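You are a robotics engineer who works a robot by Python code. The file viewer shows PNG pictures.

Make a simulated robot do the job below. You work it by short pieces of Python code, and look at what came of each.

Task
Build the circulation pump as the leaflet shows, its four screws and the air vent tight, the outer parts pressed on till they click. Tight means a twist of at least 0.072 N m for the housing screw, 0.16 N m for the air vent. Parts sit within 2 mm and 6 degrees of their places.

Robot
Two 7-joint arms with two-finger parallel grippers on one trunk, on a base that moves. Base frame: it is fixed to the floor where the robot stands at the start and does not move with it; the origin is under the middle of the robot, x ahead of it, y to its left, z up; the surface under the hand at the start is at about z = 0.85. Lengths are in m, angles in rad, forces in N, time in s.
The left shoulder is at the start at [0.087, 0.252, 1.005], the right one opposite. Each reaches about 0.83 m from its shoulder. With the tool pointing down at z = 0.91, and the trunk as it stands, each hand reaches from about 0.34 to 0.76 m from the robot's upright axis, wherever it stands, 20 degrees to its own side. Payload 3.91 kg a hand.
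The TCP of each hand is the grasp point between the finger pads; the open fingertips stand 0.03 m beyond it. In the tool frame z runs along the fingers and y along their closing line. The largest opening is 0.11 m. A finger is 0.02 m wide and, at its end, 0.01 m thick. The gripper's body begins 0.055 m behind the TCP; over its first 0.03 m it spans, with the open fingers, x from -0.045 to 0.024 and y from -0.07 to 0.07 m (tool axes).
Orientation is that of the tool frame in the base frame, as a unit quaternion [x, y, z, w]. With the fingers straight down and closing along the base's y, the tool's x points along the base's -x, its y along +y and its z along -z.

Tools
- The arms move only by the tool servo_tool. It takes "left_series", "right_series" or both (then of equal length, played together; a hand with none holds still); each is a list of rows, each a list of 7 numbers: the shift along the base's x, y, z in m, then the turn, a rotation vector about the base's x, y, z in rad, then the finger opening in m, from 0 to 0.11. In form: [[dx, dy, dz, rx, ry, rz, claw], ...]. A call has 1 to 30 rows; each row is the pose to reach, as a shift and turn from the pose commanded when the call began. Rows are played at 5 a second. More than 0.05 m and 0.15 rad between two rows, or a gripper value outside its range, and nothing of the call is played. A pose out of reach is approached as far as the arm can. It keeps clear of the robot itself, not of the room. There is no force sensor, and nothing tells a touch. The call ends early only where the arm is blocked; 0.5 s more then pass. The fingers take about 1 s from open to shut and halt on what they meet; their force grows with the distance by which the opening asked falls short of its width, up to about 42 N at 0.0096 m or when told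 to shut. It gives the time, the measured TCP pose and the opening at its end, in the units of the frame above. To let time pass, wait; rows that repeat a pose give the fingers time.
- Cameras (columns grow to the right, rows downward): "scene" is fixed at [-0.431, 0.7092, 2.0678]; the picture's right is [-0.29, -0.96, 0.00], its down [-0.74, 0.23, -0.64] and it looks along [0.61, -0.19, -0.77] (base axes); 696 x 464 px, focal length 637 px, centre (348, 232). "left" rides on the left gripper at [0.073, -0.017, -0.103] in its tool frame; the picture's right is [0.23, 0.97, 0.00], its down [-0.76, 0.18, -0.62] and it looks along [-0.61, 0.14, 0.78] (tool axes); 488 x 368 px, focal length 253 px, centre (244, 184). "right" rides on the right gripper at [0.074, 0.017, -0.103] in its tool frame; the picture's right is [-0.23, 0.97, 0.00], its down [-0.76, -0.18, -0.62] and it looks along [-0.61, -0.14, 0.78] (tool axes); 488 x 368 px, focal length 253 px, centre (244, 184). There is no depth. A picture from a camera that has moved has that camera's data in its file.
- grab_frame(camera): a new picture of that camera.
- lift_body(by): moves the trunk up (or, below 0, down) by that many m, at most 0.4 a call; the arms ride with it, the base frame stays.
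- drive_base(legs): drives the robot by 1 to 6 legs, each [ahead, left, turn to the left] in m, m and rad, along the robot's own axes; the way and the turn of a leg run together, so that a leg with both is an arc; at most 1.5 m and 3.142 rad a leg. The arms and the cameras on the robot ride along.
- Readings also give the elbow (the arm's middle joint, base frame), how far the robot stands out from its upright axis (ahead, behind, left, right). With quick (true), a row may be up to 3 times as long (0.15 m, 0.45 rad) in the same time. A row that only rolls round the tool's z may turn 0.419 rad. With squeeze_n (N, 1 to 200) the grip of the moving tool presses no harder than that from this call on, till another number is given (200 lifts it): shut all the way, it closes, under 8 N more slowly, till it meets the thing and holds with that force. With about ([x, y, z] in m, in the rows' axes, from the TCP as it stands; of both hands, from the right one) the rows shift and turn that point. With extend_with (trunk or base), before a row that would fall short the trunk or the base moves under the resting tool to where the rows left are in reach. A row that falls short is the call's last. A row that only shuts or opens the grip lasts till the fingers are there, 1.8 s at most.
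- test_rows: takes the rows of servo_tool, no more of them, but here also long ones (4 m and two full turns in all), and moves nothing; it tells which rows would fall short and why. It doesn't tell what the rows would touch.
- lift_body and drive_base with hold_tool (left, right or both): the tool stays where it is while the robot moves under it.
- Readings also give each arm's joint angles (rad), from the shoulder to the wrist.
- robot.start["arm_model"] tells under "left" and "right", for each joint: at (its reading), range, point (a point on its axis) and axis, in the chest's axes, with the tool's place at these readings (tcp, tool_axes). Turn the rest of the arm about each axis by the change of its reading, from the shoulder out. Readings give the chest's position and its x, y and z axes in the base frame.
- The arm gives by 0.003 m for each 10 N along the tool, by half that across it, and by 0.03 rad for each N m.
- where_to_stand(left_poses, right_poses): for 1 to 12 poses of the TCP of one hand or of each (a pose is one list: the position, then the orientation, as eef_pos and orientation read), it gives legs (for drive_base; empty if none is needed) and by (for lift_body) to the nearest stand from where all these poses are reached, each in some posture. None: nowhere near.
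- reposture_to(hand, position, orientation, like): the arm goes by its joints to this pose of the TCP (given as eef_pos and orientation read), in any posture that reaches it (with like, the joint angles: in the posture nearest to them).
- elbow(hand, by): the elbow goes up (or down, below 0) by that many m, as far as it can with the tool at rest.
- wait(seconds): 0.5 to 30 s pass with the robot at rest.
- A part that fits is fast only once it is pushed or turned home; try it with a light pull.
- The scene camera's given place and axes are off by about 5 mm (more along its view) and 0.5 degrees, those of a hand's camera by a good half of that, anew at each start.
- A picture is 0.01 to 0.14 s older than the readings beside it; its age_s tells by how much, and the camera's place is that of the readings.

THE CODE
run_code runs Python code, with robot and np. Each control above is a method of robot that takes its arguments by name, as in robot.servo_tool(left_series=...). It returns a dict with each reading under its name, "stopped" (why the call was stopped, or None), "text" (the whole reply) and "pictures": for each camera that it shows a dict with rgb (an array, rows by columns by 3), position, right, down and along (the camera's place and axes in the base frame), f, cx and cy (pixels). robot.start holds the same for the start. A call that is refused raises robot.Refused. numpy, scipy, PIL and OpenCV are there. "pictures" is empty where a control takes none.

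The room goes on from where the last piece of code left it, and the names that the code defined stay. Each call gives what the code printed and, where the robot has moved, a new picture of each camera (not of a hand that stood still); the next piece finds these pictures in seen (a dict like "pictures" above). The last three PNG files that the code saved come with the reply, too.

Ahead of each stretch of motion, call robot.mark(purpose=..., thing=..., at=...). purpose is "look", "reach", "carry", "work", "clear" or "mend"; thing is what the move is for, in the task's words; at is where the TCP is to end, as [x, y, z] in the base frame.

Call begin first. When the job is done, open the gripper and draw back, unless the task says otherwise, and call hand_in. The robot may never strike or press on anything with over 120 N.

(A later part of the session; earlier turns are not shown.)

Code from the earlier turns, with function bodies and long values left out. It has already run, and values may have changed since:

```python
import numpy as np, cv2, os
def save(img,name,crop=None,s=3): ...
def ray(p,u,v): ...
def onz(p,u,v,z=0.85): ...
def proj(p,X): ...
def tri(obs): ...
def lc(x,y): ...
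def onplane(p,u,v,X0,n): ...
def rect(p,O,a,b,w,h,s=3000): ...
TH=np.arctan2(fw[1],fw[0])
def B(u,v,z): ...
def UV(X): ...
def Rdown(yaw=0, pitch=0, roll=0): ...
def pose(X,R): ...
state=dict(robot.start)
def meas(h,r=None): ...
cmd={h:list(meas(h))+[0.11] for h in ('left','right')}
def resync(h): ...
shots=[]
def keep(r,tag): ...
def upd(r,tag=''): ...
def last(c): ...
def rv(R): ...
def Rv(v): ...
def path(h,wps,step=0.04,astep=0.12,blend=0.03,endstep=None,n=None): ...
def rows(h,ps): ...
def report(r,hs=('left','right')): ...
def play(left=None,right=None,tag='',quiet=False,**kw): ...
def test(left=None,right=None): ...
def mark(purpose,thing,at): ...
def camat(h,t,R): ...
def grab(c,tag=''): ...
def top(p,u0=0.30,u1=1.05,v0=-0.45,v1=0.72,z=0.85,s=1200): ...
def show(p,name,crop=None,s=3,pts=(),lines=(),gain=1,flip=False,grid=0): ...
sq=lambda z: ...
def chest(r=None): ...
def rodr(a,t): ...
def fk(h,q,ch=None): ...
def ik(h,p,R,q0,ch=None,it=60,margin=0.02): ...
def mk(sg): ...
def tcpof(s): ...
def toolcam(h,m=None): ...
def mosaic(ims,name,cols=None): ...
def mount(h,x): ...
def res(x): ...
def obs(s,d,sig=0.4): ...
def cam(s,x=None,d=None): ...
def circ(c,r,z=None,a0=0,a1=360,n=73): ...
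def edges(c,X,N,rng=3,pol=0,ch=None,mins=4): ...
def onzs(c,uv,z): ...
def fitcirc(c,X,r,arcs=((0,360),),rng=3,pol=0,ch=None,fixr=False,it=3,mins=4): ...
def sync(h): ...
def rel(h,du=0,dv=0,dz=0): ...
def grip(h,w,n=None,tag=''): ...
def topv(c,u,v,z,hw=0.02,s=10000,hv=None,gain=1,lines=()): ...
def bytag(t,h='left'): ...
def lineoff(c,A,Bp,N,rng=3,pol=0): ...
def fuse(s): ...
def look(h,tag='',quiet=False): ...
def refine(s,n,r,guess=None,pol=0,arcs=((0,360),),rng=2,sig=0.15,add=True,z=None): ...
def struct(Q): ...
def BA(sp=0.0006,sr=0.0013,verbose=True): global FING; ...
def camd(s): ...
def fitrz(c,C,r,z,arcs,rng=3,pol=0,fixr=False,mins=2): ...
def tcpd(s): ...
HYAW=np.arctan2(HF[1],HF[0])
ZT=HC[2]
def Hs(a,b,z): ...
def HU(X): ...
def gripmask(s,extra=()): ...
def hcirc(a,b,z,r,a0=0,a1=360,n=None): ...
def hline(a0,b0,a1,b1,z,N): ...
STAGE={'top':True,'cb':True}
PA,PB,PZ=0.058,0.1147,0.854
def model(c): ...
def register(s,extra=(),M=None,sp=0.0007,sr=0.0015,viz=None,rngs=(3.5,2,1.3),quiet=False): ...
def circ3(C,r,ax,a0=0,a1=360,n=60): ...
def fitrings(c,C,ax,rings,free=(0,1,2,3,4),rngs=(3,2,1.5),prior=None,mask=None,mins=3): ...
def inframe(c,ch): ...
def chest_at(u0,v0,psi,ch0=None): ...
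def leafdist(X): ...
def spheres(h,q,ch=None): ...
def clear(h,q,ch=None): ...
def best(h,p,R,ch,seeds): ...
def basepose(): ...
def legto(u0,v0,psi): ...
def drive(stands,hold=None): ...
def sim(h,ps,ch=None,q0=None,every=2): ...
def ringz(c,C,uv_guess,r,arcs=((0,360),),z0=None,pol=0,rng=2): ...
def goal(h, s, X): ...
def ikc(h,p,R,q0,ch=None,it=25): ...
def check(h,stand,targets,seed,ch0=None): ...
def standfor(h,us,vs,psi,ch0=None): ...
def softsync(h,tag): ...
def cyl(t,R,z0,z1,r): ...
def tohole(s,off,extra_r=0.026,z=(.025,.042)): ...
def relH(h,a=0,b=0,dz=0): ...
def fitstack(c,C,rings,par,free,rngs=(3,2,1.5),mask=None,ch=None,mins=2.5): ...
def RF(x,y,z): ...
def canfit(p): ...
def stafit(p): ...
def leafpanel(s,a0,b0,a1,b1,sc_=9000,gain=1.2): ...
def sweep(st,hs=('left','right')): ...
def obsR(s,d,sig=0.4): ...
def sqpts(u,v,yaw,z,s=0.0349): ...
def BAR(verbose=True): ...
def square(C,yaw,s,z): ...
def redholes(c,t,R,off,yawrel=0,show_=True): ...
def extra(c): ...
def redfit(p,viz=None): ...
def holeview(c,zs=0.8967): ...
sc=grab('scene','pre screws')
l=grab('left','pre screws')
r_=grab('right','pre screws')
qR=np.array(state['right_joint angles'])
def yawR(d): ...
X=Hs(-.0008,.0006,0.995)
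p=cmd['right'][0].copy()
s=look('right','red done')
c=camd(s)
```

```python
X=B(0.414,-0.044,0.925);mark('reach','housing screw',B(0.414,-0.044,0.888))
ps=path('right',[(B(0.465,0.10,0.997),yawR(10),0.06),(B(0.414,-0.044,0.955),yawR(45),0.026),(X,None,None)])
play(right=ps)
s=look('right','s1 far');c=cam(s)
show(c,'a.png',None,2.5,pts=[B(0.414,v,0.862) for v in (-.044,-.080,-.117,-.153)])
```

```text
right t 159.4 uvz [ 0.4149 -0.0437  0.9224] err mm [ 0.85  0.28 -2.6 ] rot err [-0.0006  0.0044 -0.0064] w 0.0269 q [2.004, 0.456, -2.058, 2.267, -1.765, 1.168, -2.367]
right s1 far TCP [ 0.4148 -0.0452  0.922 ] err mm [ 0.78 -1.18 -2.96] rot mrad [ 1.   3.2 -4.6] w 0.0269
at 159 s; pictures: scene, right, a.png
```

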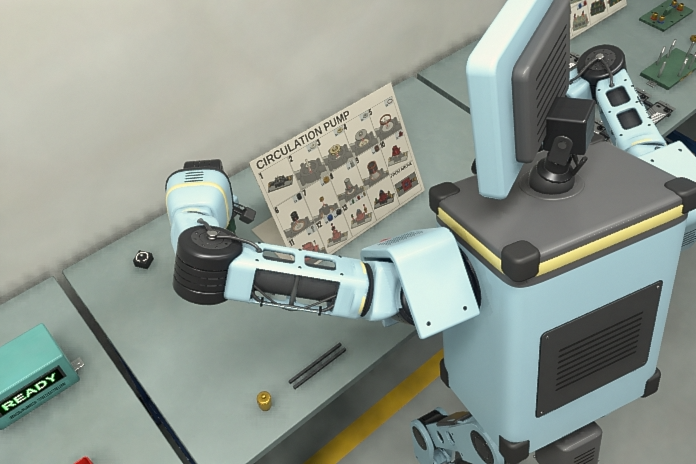

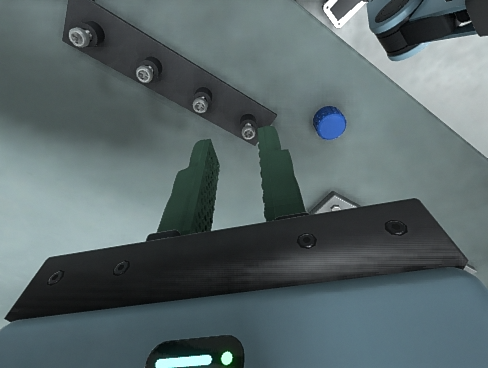

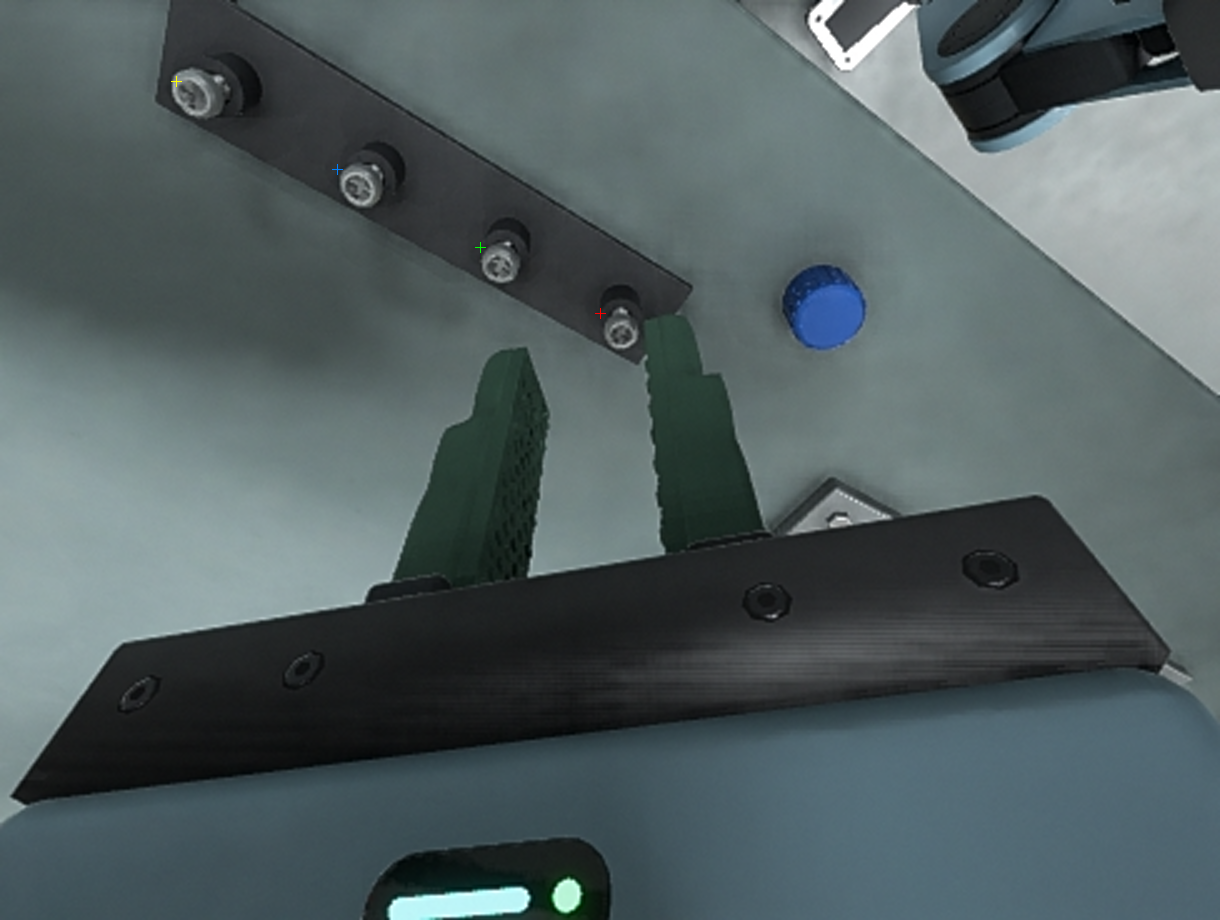

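```python
def avg(h,n=6):
    ims=[robot.grab_frame(camera=h)['pictures'][h]['rgb'].astype(float) for _ in range(n)]
    return np.mean(ims,0).clip(0,255).astype(np.uint8)
s['rgb']=avg('right');c=cam(s)
ims=[show(c,None,(x-20,y-22,x+24,y+16),16,gain=1.6,grid=5) for x,y in ((82,36),(146,73),(201,103),(248,131))]
mosaic(ims,'a.png',2)
# earlier views of the holder
for s_ in shots:
    if s_['cam']!='scene':
        c_=cam(s_);X=B(0.414,-0.08,0.865);uv=proj(c_,X)
        if (X-c_['position'])@c_['along']>0 and 0<uv[0]<488 and 0<uv[1]<230: print(s_['tag'],s_['cam'],np.round(uv),round(np.linalg.norm(X-c_['position']),3))
```

```text
start right [253.  35.] 0.423
raised right [249.  11.] 0.647
standA right [271. 120.] 0.729
standB right [288. 105.] 0.718
blocked right [288. 105.] 0.719
s1 far right [191. 101.] 0.173
at 159 s; pictures: a.png
```

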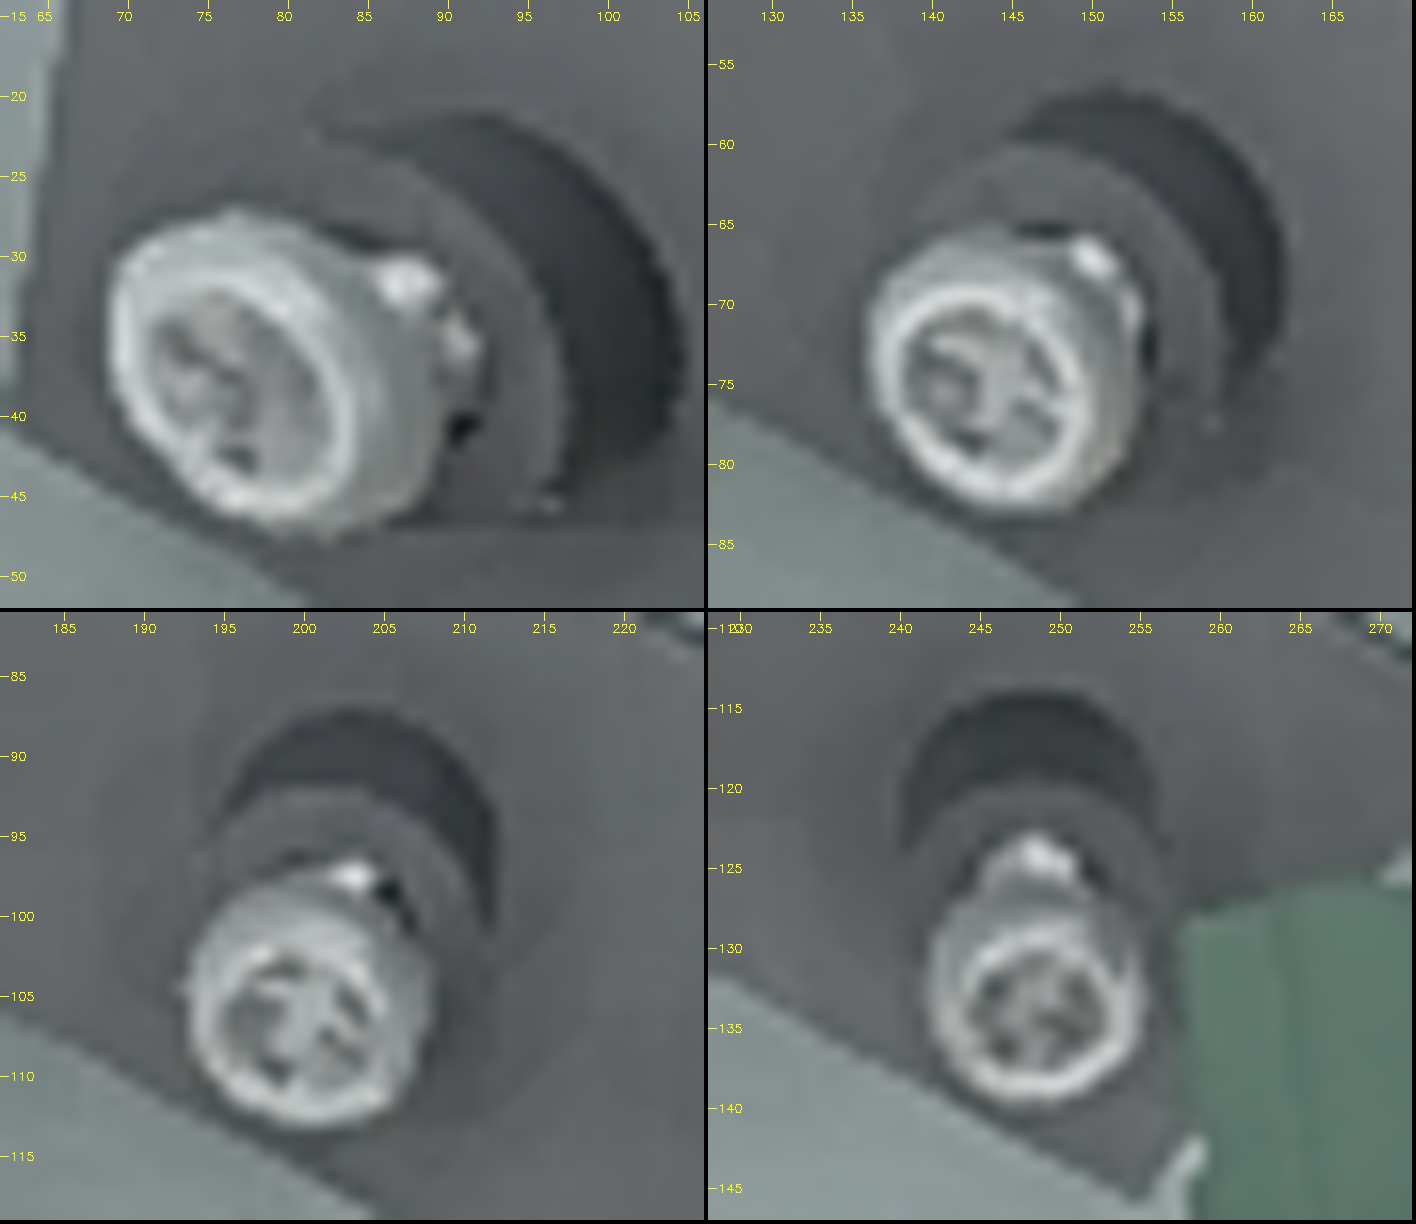

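```python
print('cam',UV(c['position']))
base_px=[(92.5,33),(152,66.5),(203.5,95.5),(248,121)]
head_px=[(77,38),(144,75.7),(200.3,106.8),(248.3,134)]
SB=[]
for zb in (0.852,):
  for (x,y),(hx,hy) in zip(base_px,head_px):
    X0=onz(c,x,y,zb);d=UV(c['position']-X0);a=np.degrees(np.arctan2(d[1],d[0]))
    X,r0,e,E=fitcirc(c,X0,0.0057,((a-80,a+80),),2.5,1);X,r0,e,E=fitcirc(c,X,r0,((a-80,a+80),),1.5,1)
    zs=np.arange(0.855,0.885,0.0002);er=[np.linalg.norm(proj(c,np.r_[X[:2],z])-[hx,hy]) for z in zs];k=np.argmin(er)
    print(np.round(UV(X),4),round(r0*1e3,2),round(e,2),'head z',round(zs[k],4),'px err',round(er[k],2));SB.append(X)
ims=[]
for (x,y),X in zip(((82,36),(146,73),(201,103),(248,131)),SB):
    ims.append(show(c,None,(x-20,y-22,x+24,y+16),16,gain=1.6,lines=[circ(X,.0057),circ(X,.0057,.860),circ(X,.0047,.866),circ(X,.0047,.870),circ(X,.0035,.871)]))
mosaic(ims,'a.png',2)
show(c,'b.png',(50,0,290,160),6,gain=2)
```

```text
cam [ 0.3474 -0.0815  1.0249]
[ 0.4111 -0.1454  0.852 ] 5.89 0.03 head z 0.8716 px err 0.35
[ 0.4116 -0.1097  0.852 ] 5.82 0.04 head z 0.8714 px err 0.67
[ 0.4119 -0.074   0.852 ] 5.74 0.03 head z 0.8718 px err 0.41
[ 0.4127 -0.0383  0.852 ] 5.88 0.03 head z 0.8716 px err 0.3
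at 159 s; pictures: a.png, b.png
```

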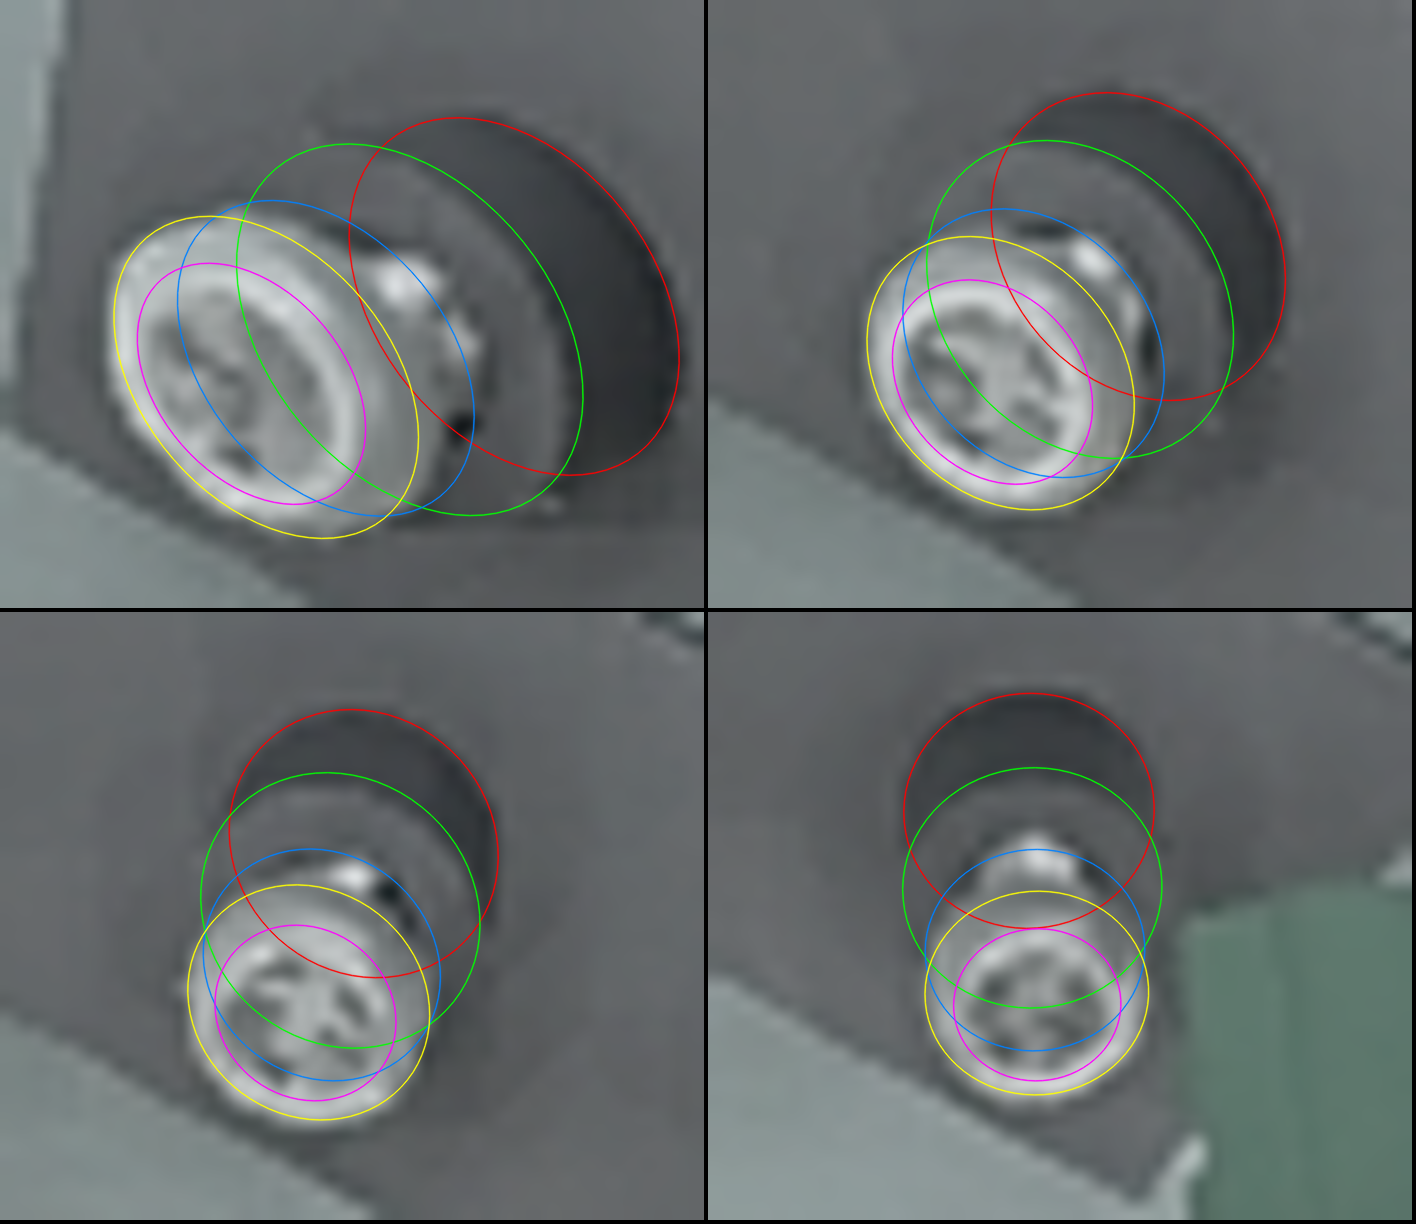

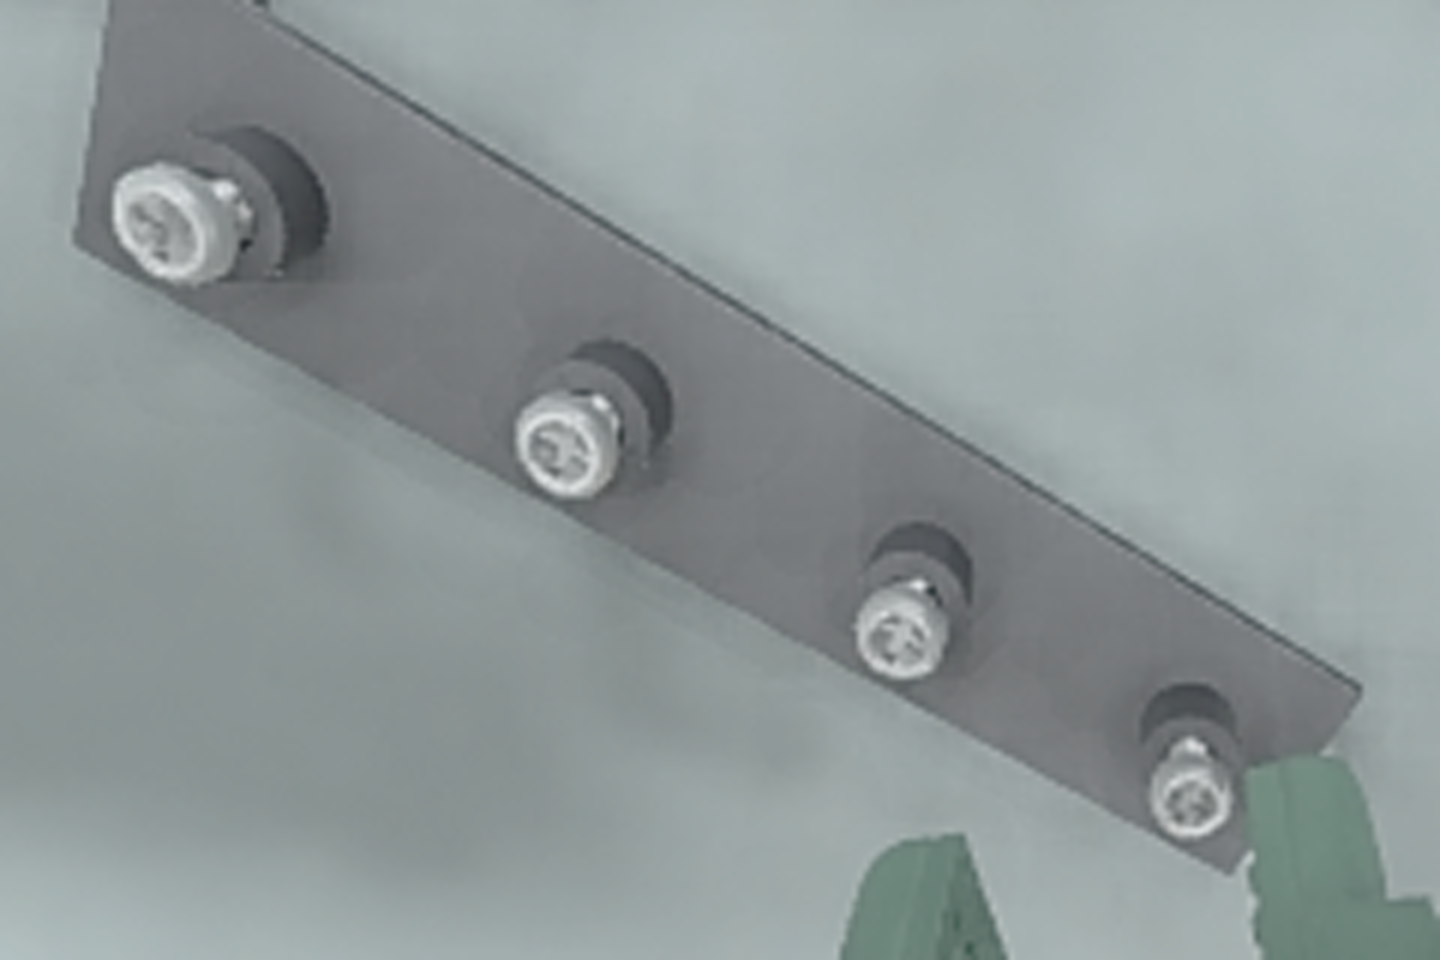

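```python
SCR=[np.r_[X[:2],0.8716] for X in SB[::-1]]
X=goal('right',s,np.r_[SCR[0][:2],0.8962]);mark('reach','housing screw',X)
play(right=path('right',[(X+[0,0,.012],None,0.020),(X,None,0.018)],step=0.02,blend=0.008,endstep=0.004))
s=look('right','s1 pre');s['rgb']=avg('right',4);c=cam(s)
def sleeves(c,idx):
    out=[]
    for i in idx:
        X0=np.r_[SCR[i][:2],0.852];d=UV(c['position']-X0);a=np.degrees(np.arctan2(d[1],d[0]))
        uv=proj(c,X0)
        if not(12<uv[0]<476 and 14<uv[1]<200): continue
        X,r0,e,E=fitcirc(c,X0,0.00583,((a-75,a+75),),3,1,fixr=True);X,r0,e,E=fitcirc(c,X,r0,((a-75,a+75),),1.5,1,fixr=True)
        print(' sleeve',i,np.round(UV(X-X0)*1e3,2),round(e,2),len(E));out.append(X-X0)
    return np.array(out)
d=sleeves(c,range(4))
uv=proj(c,SCR[0]);show(c,'a.png',(uv[0]-50,uv[1]-45,uv[0]+50,uv[1]+35),12,gain=1.6,lines=[circ(SCR[0],.0035),circ(SCR[0],.0047,.868),circ(SCR[0],.00583,.852),np.array([s['_t']+s['_R']@[x,0,.03] for x in (-.01,.01)]),np.array([s['_t']+s['_R']@[0,y,.03] for y in (-.009,.009)])])
print('tool coords of head top',s['_R'].T@(SCR[0]+d.mean(0)-s['_t'])*1e3)
```

```text
right t 160.7 uvz [ 0.4127 -0.0378  0.8983] err mm [ 0.75 -0.74 -0.86] rot err [-0.0011  0.0017 -0.002 ] w 0.0181 q [1.946, 0.417, -2.084, 2.236, -1.831, 1.154, -2.334]
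right s1 pre TCP [ 0.4126 -0.0372  0.8986] err mm [ 0.65 -0.14 -0.54] rot mrad [ 0.8  2.8 -2.7] w 0.0181
 sleeve 0 [-0.61  0.14  0.  ] 0.03 29
 sleeve 1 [-0.39  0.17  0.  ] 0.06 30
 sleeve 2 [-0.47  0.02  0.  ] 0.04 30
 sleeve 3 [-0.45  0.03  0.  ] 0.04 30
tool coords of head top [ 0.8684 -0.5086 27.0229]
at 161 s; pictures: scene, right, a.png
```

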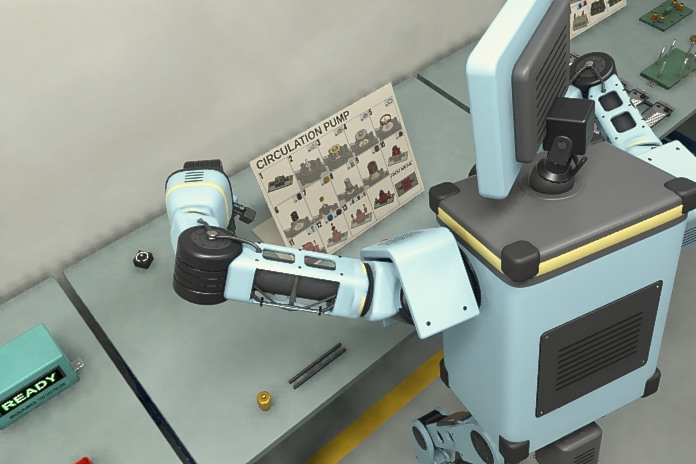

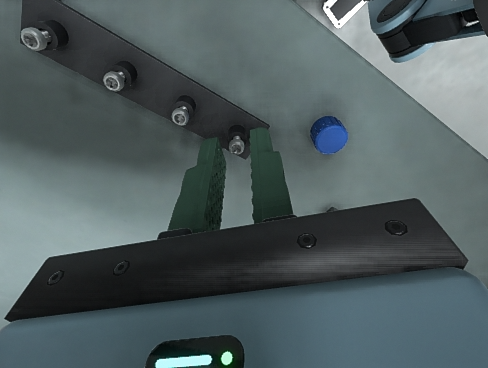

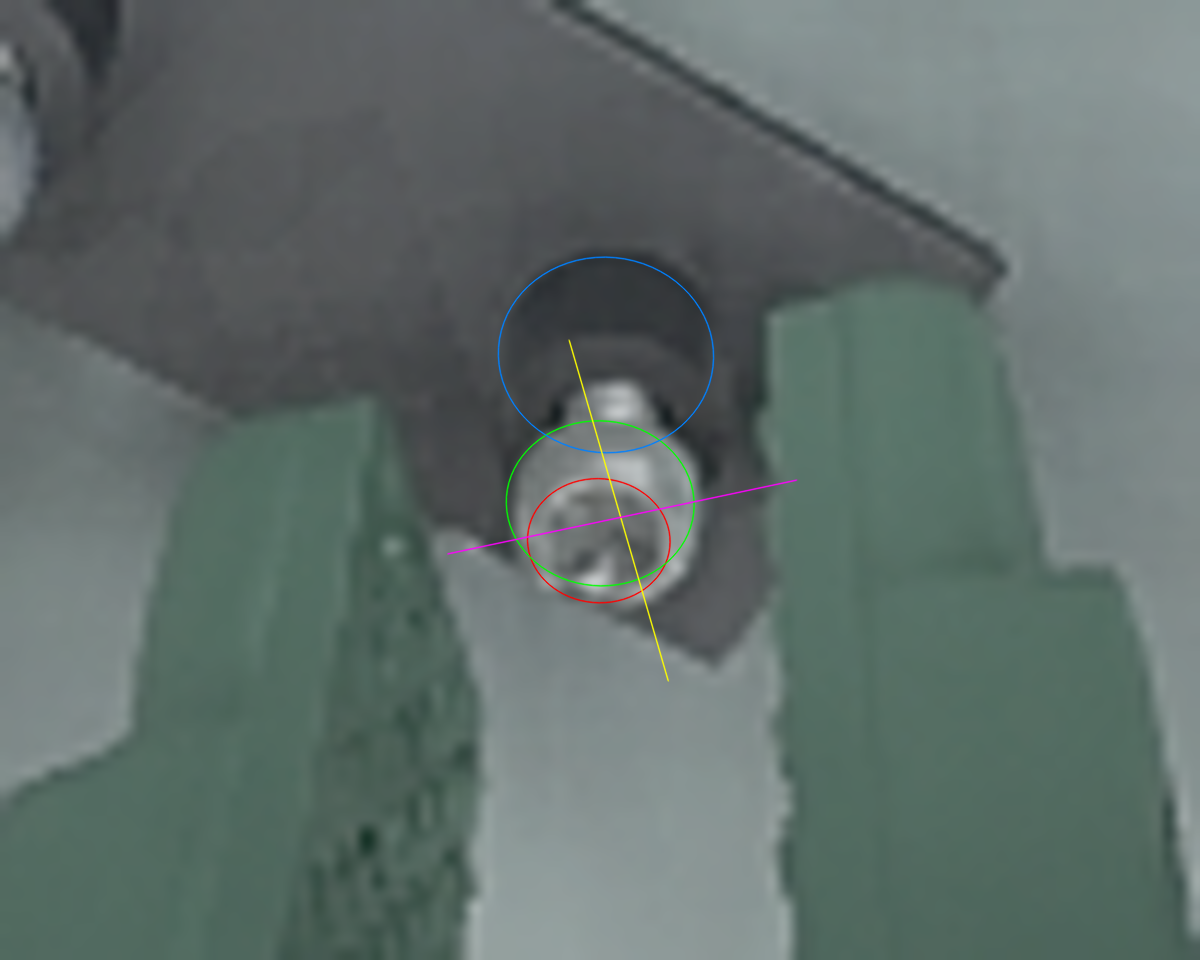

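```python
X=goal('right',s,np.r_[(SCR[0]+d.mean(0))[:2],0.8956])
play(right=[(X,cmd['right'][1],0.016),(X,cmd['right'][1],0.016)],quiet=True)
grip('right',0.0,15)
s=look('right','s1 gripped');s['rgb']=avg('right',4);c=cam(s);d=sleeves(c,range(4))
uv=proj(c,SCR[0]);A=SCR[0]+d.mean(0);show(c,'a.png',(uv[0]-40,uv[1]-40,uv[0]+40,uv[1]+25),14,gain=1.6,lines=[circ(A,.0035),circ(A,.0047,.868),circ(A,.00583,.852)])
print('tool coords of head top',s['_R'].T@(A-s['_t'])*1e3)
```

```text
right t 162.5 uvz [ 0.4129 -0.0381  0.8946] err mm [ 1.28 -0.1  -1.54] rot err [-0.0006  0.0044 -0.0047] w 0.0081 q [1.939, 0.417, -2.087, 2.234, -1.84, 1.152, -2.334]
right s1 gripped TCP [ 0.4128 -0.0382  0.8947] err mm [ 1.23 -0.2  -1.4 ] rot mrad [-0.6  3.9 -5. ] w 0.0081
 sleeve 0 [-0.34 -0.6   0.  ] 0.04 23
 sleeve 1 [-0.17 -0.39  0.  ] 0.04 30
 sleeve 2 [-0.32 -0.31  0.  ] 0.02 30
 sleeve 3 [-0.4 -0.1  0. ] 0.03 30
tool coords of head top [ 0.4801 -0.0355 23.1435]
at 163 s; pictures: scene, right, a.png
```

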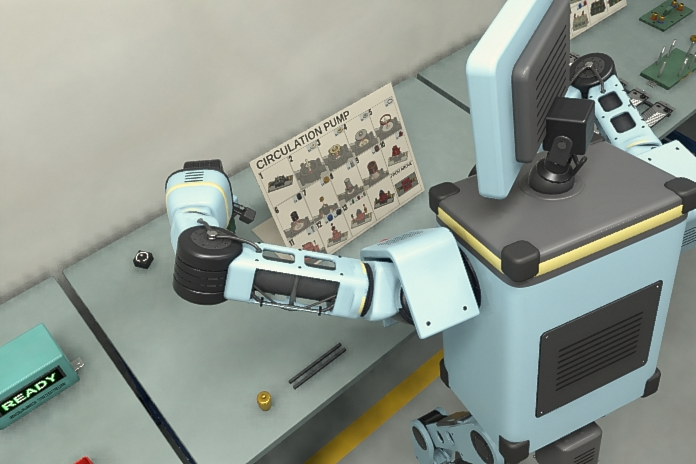

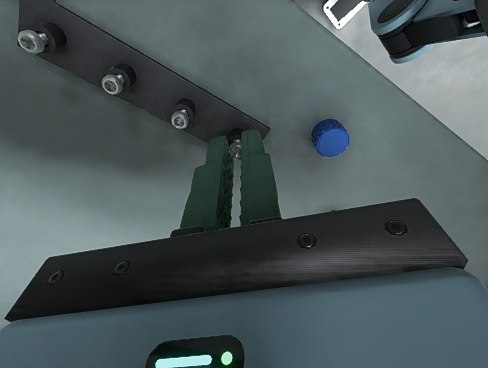

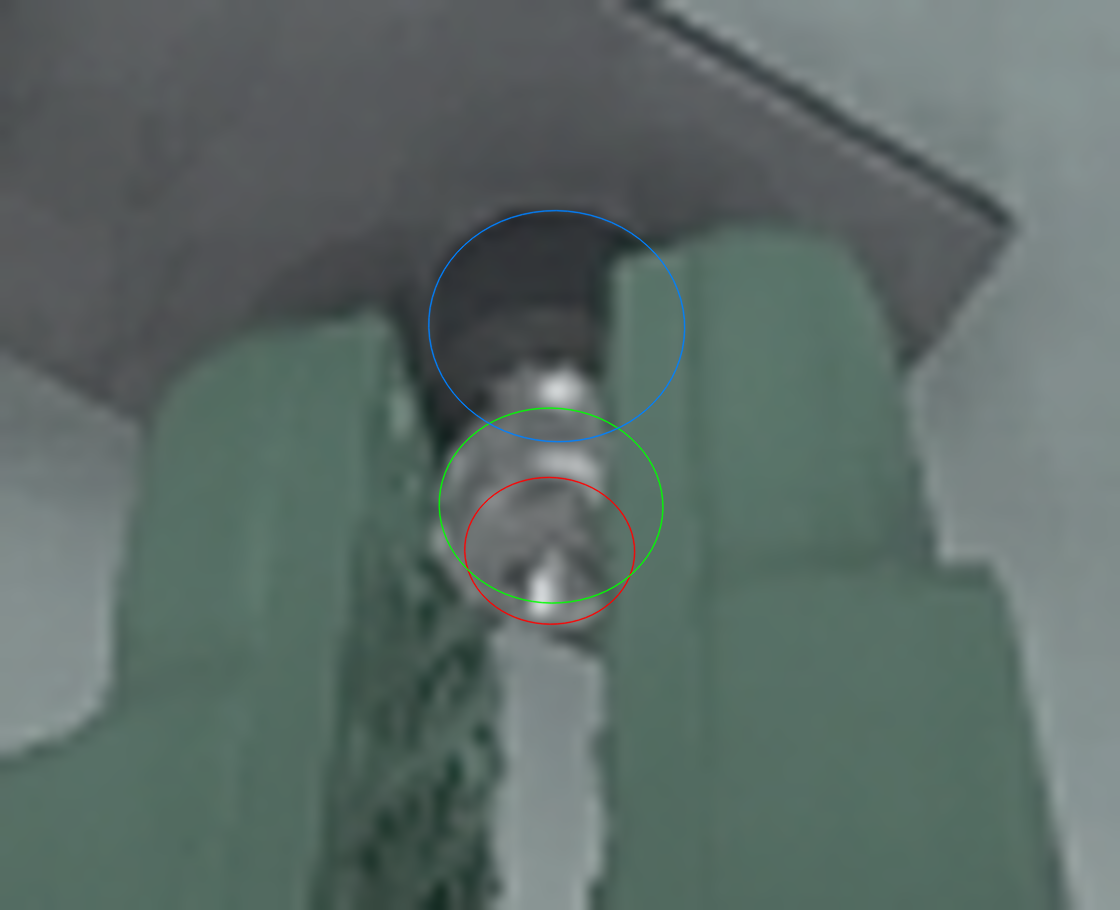

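```python
offS=s['_R'].T@(A-s['_t']);LS=0.0196
def holeX(a,b,z): return Hs(a*.0349,b*.0349,z)
Rg=yawR(45);X=holeX(-1,-1,0.9035)-Rg@(offS+[0,0,LS])+[0,0,.001];mark('carry','housing screw',X)
p=cmd['right'][0]
ps=path('right',[(p+[0,0,.014],None,None)],step=0.008,endstep=0.008)
cm=list(cmd['right']);cmd['right']=list(ps[-1])
ps+=path('right',[(p+[0,0,.06],None,None),(X+[0,0,.02],Rg,None),(X,None,None)],blend=0.025,endstep=0.004);cmd['right']=cm
play(right=ps)
def redmask(): return [np.concatenate([square(Hs(0,0,.899),HYAW-TH,.0445,z) for z in (.893,.899)]),cyl(Hs(0,0,.9),np.eye(3),0,.052,.031)]
s=look('right','s1 over');s['rgb']=avg('right',4);t,R=register(s,extra=redmask(),viz='b.png');c=camd(s)
tip=t+R@(offS+[0,0,LS]);print('tip H',HU(tip)*1e3)
uv=proj(c,tip);show(c,'a.png',(uv[0]-30,uv[1]-25,uv[0]+30,uv[1]+30),18,gain=1.6,lines=[circ(tip,.0025),circ(holeX(-1,-1,.8989),.0028),circ(t+R@offS,.0035)])
```

```text
right t 165.7 uvz [0.4558 0.1414 0.9484] err mm [ 0.97 -0.51  1.16] rot err [-0.0006  0.0044 -0.0047] w 0.0081 q [1.981, -0.103, -1.864, 1.838, -1.552, 1.253, -2.269]
right s1 over TCP [0.4555 0.1417 0.9477] err mm [ 0.69 -0.27  0.44] rot mrad [ 0.5  3.9 -4. ] w 0.0081
reg s1 over d [-0.11 -0.98  0.12] [-0.67  0.32  1.4 ] sd [0.15 0.17 0.28] inl 140 / 182 med 0.21 TCP H [-33.99 -35.77 947.8 ] tilt [  1.4   4.1 771.7]
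tip H [-34.4872 -36.1468 905.0617]
at 166 s; pictures: scene, right, b.png, a.png
```

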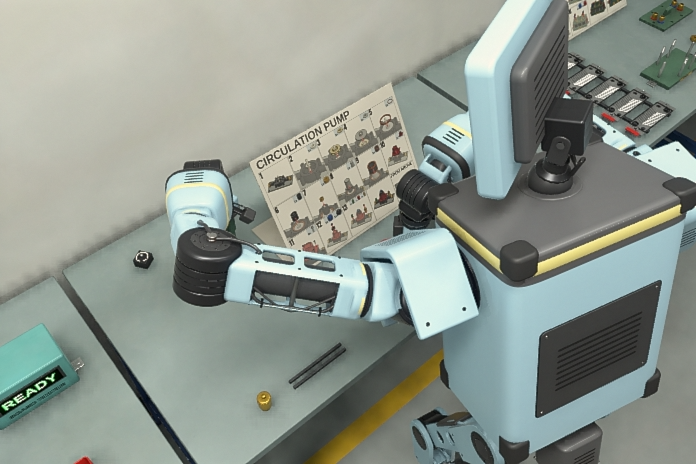

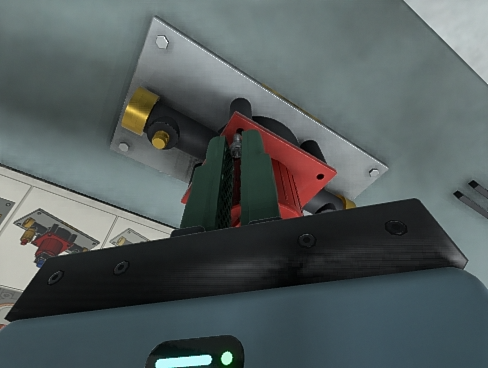

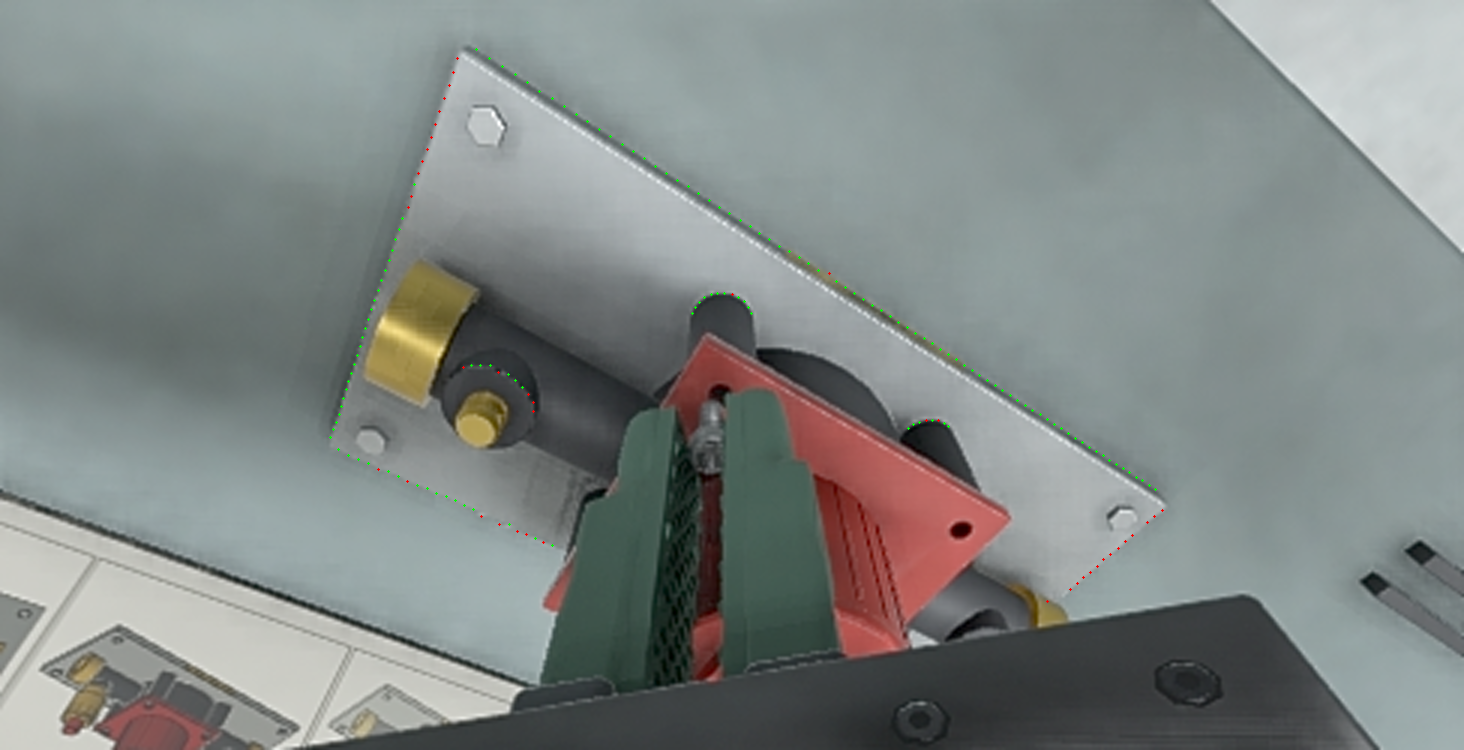

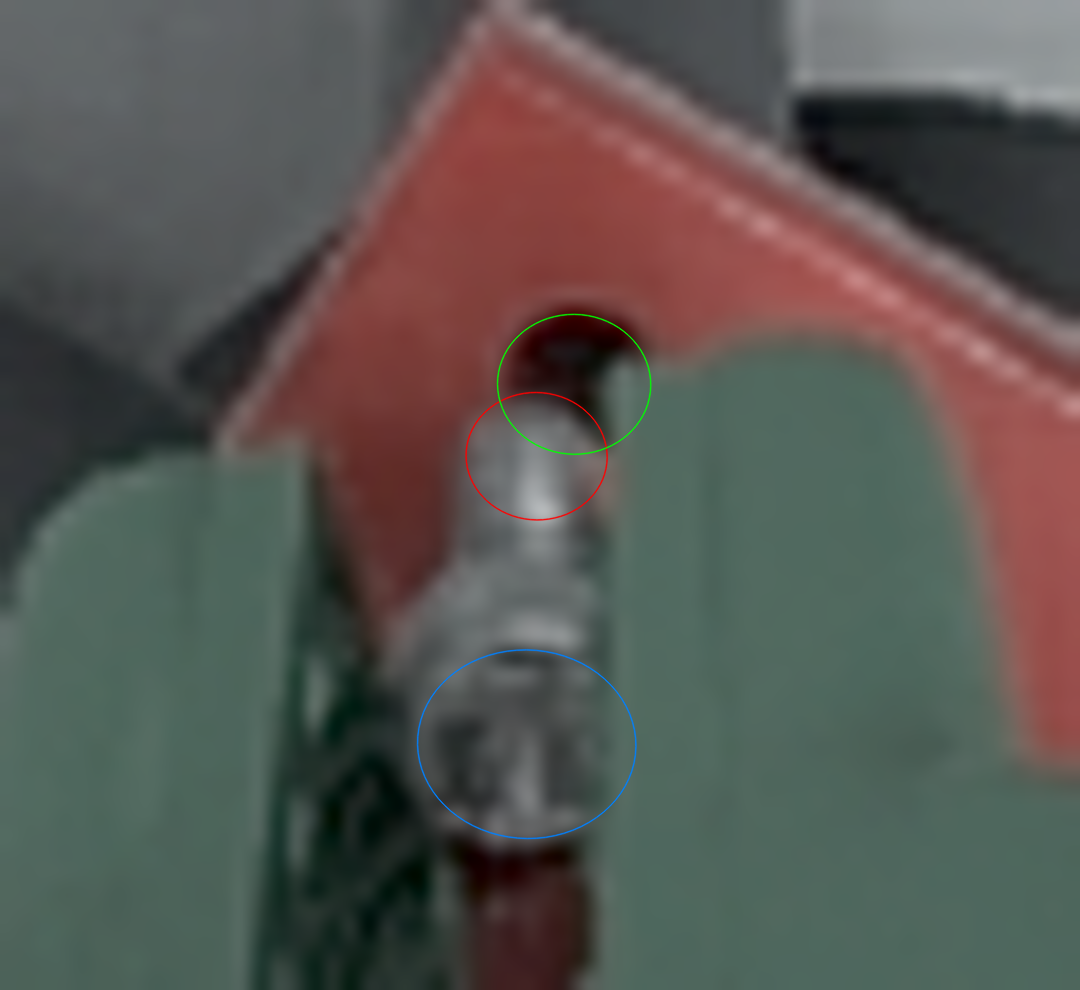

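```python
offS=offS+[0,-0.00015,0]
HOLE={(a,b):Hs(a*.0349+0.00005,b*.0349-0.0002,.8989) for a in (-1,1) for b in (-1,1)}
tip=t+R@(offS+[0,0,LS]);X=cmd['right'][0]+(HOLE[-1,-1]+[0,0,.0017]-tip)
play(right=[(X+[0,0,.002],cmd['right'][1],0.0),(X,cmd['right'][1],0.0)],quiet=True)
def scrview(tag,hole,name='a.png'):
    s=look('right',tag);s['rgb']=avg('right',4);t,R=register(s,extra=redmask());c=camd(s)
    tip=t+R@(offS+[0,0,LS]);print('tip H',np.round(HU(tip)*1e3,2),'tip-hole tool',np.round(R.T@(tip-HOLE[hole])*1e3,2))
    uv=proj(c,tip);a=show(c,None,(uv[0]-16,uv[1]-16,uv[0]+16,uv[1]+26),22,gain=1.6,lines=[circ(tip,.0025),circ(HOLE[hole],.0028),circ(t+R@offS,.0035)])
    b=show(c,None,(uv[0]-16,uv[1]-16,uv[0]+16,uv[1]+26),22,gain=1.6);mosaic([a,b],name)
    return s,t,R,tip
s,t,R,tip=scrview('s1 near',(-1,-1))
```

```text
right s1 near TCP [0.4555 0.1428 0.9431] err mm [ 1.19 -0.28  0.31] rot mrad [ 0.3  4.  -3.5] w 0.0081
reg s1 near d [-0.91 -1.54 -0.06] [-0.98  0.5   1.07] sd [0.14 0.16 0.27] inl 132 / 174 med 0.18 TCP H [-34.75 -35.2  943.03] tilt [  1.1   4.6 771.9]
tip H [-35.15 -35.7  900.29] tip-hole tool [ 0.64 -0.21 -1.39]
at 166 s; pictures: scene, right, a.png
```

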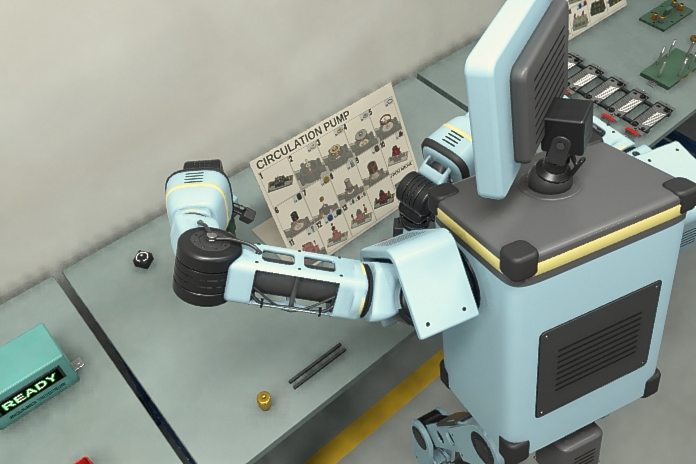

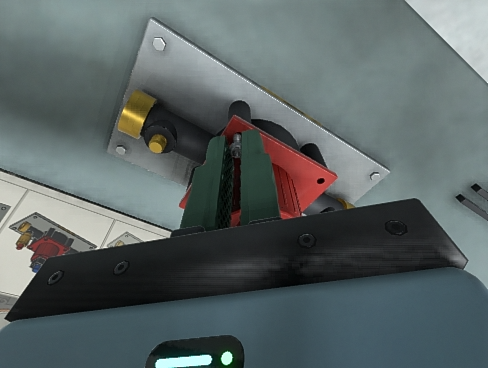

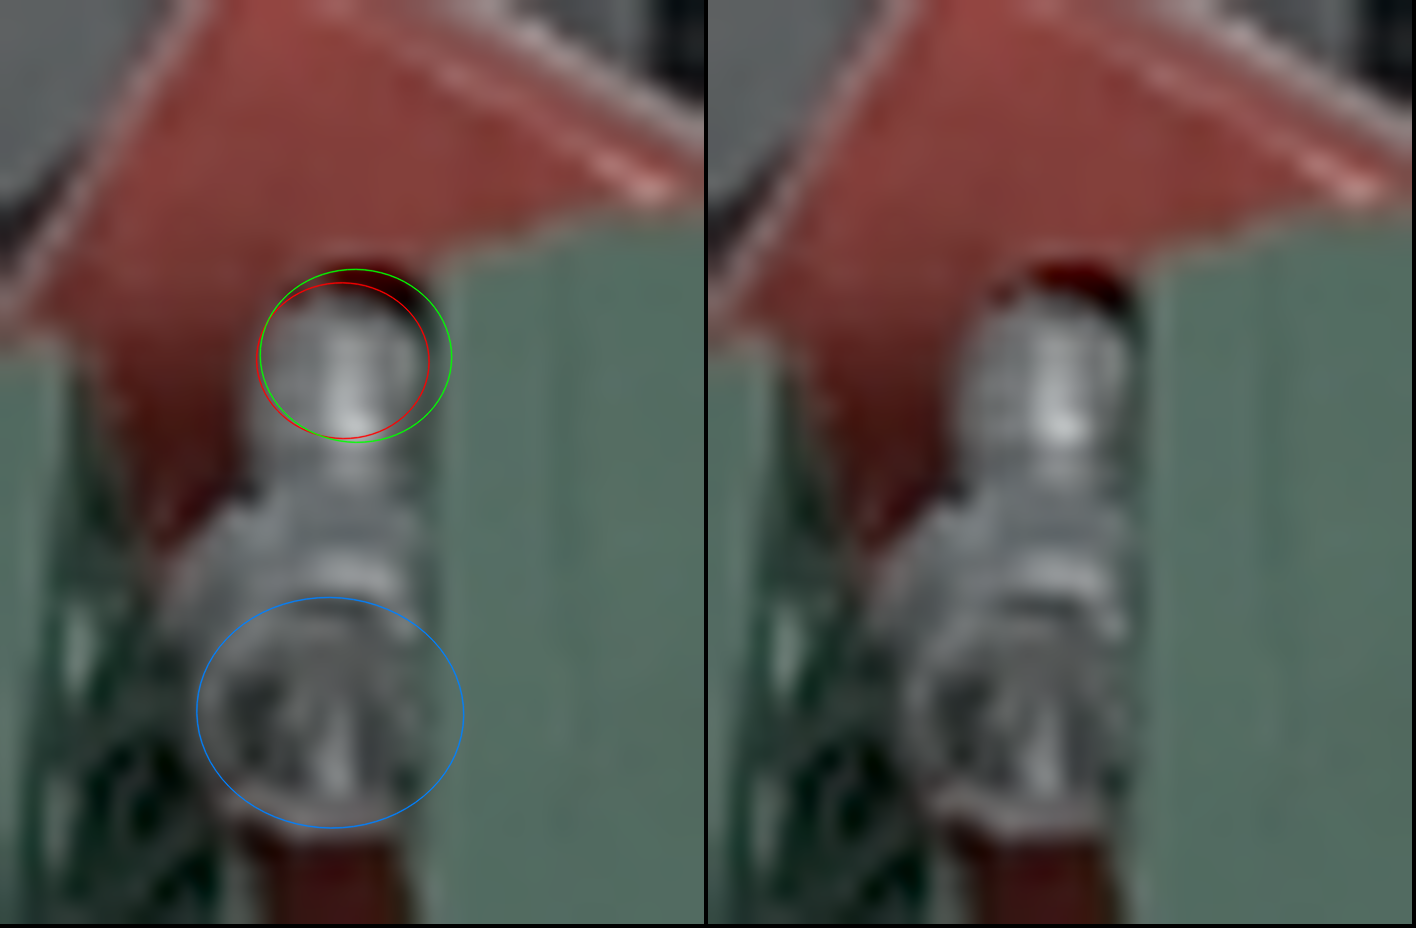

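```python
X=cmd['right'][0]+R@[-0.00045,0.00035,0]
play(right=[(X-[0,0,dz],cmd['right'][1],0.0) for dz in (0,.001,.0025,.004,.0055,.007)],quiet=True)
s,t,R,tip=scrview('s1 in',(-1,-1))
```

```text
right s1 in TCP [0.4555 0.1442 0.9361] err mm [1.13 0.5  0.32] rot mrad [-0.9  4.  -2.7] w 0.0081
reg s1 in d [-0.71 -1.19 -0.05] [-0.66  0.28  0.76] sd [0.13 0.16 0.26] inl 131 / 176 med 0.15 TCP H [-34.56 -33.5  936.05] tilt [  0.2   4.7 772.4]
tip H [-34.95 -34.04 893.31] tip-hole tool [-0.7   0.81  5.59]
at 168 s; pictures: scene, right, a.png
```

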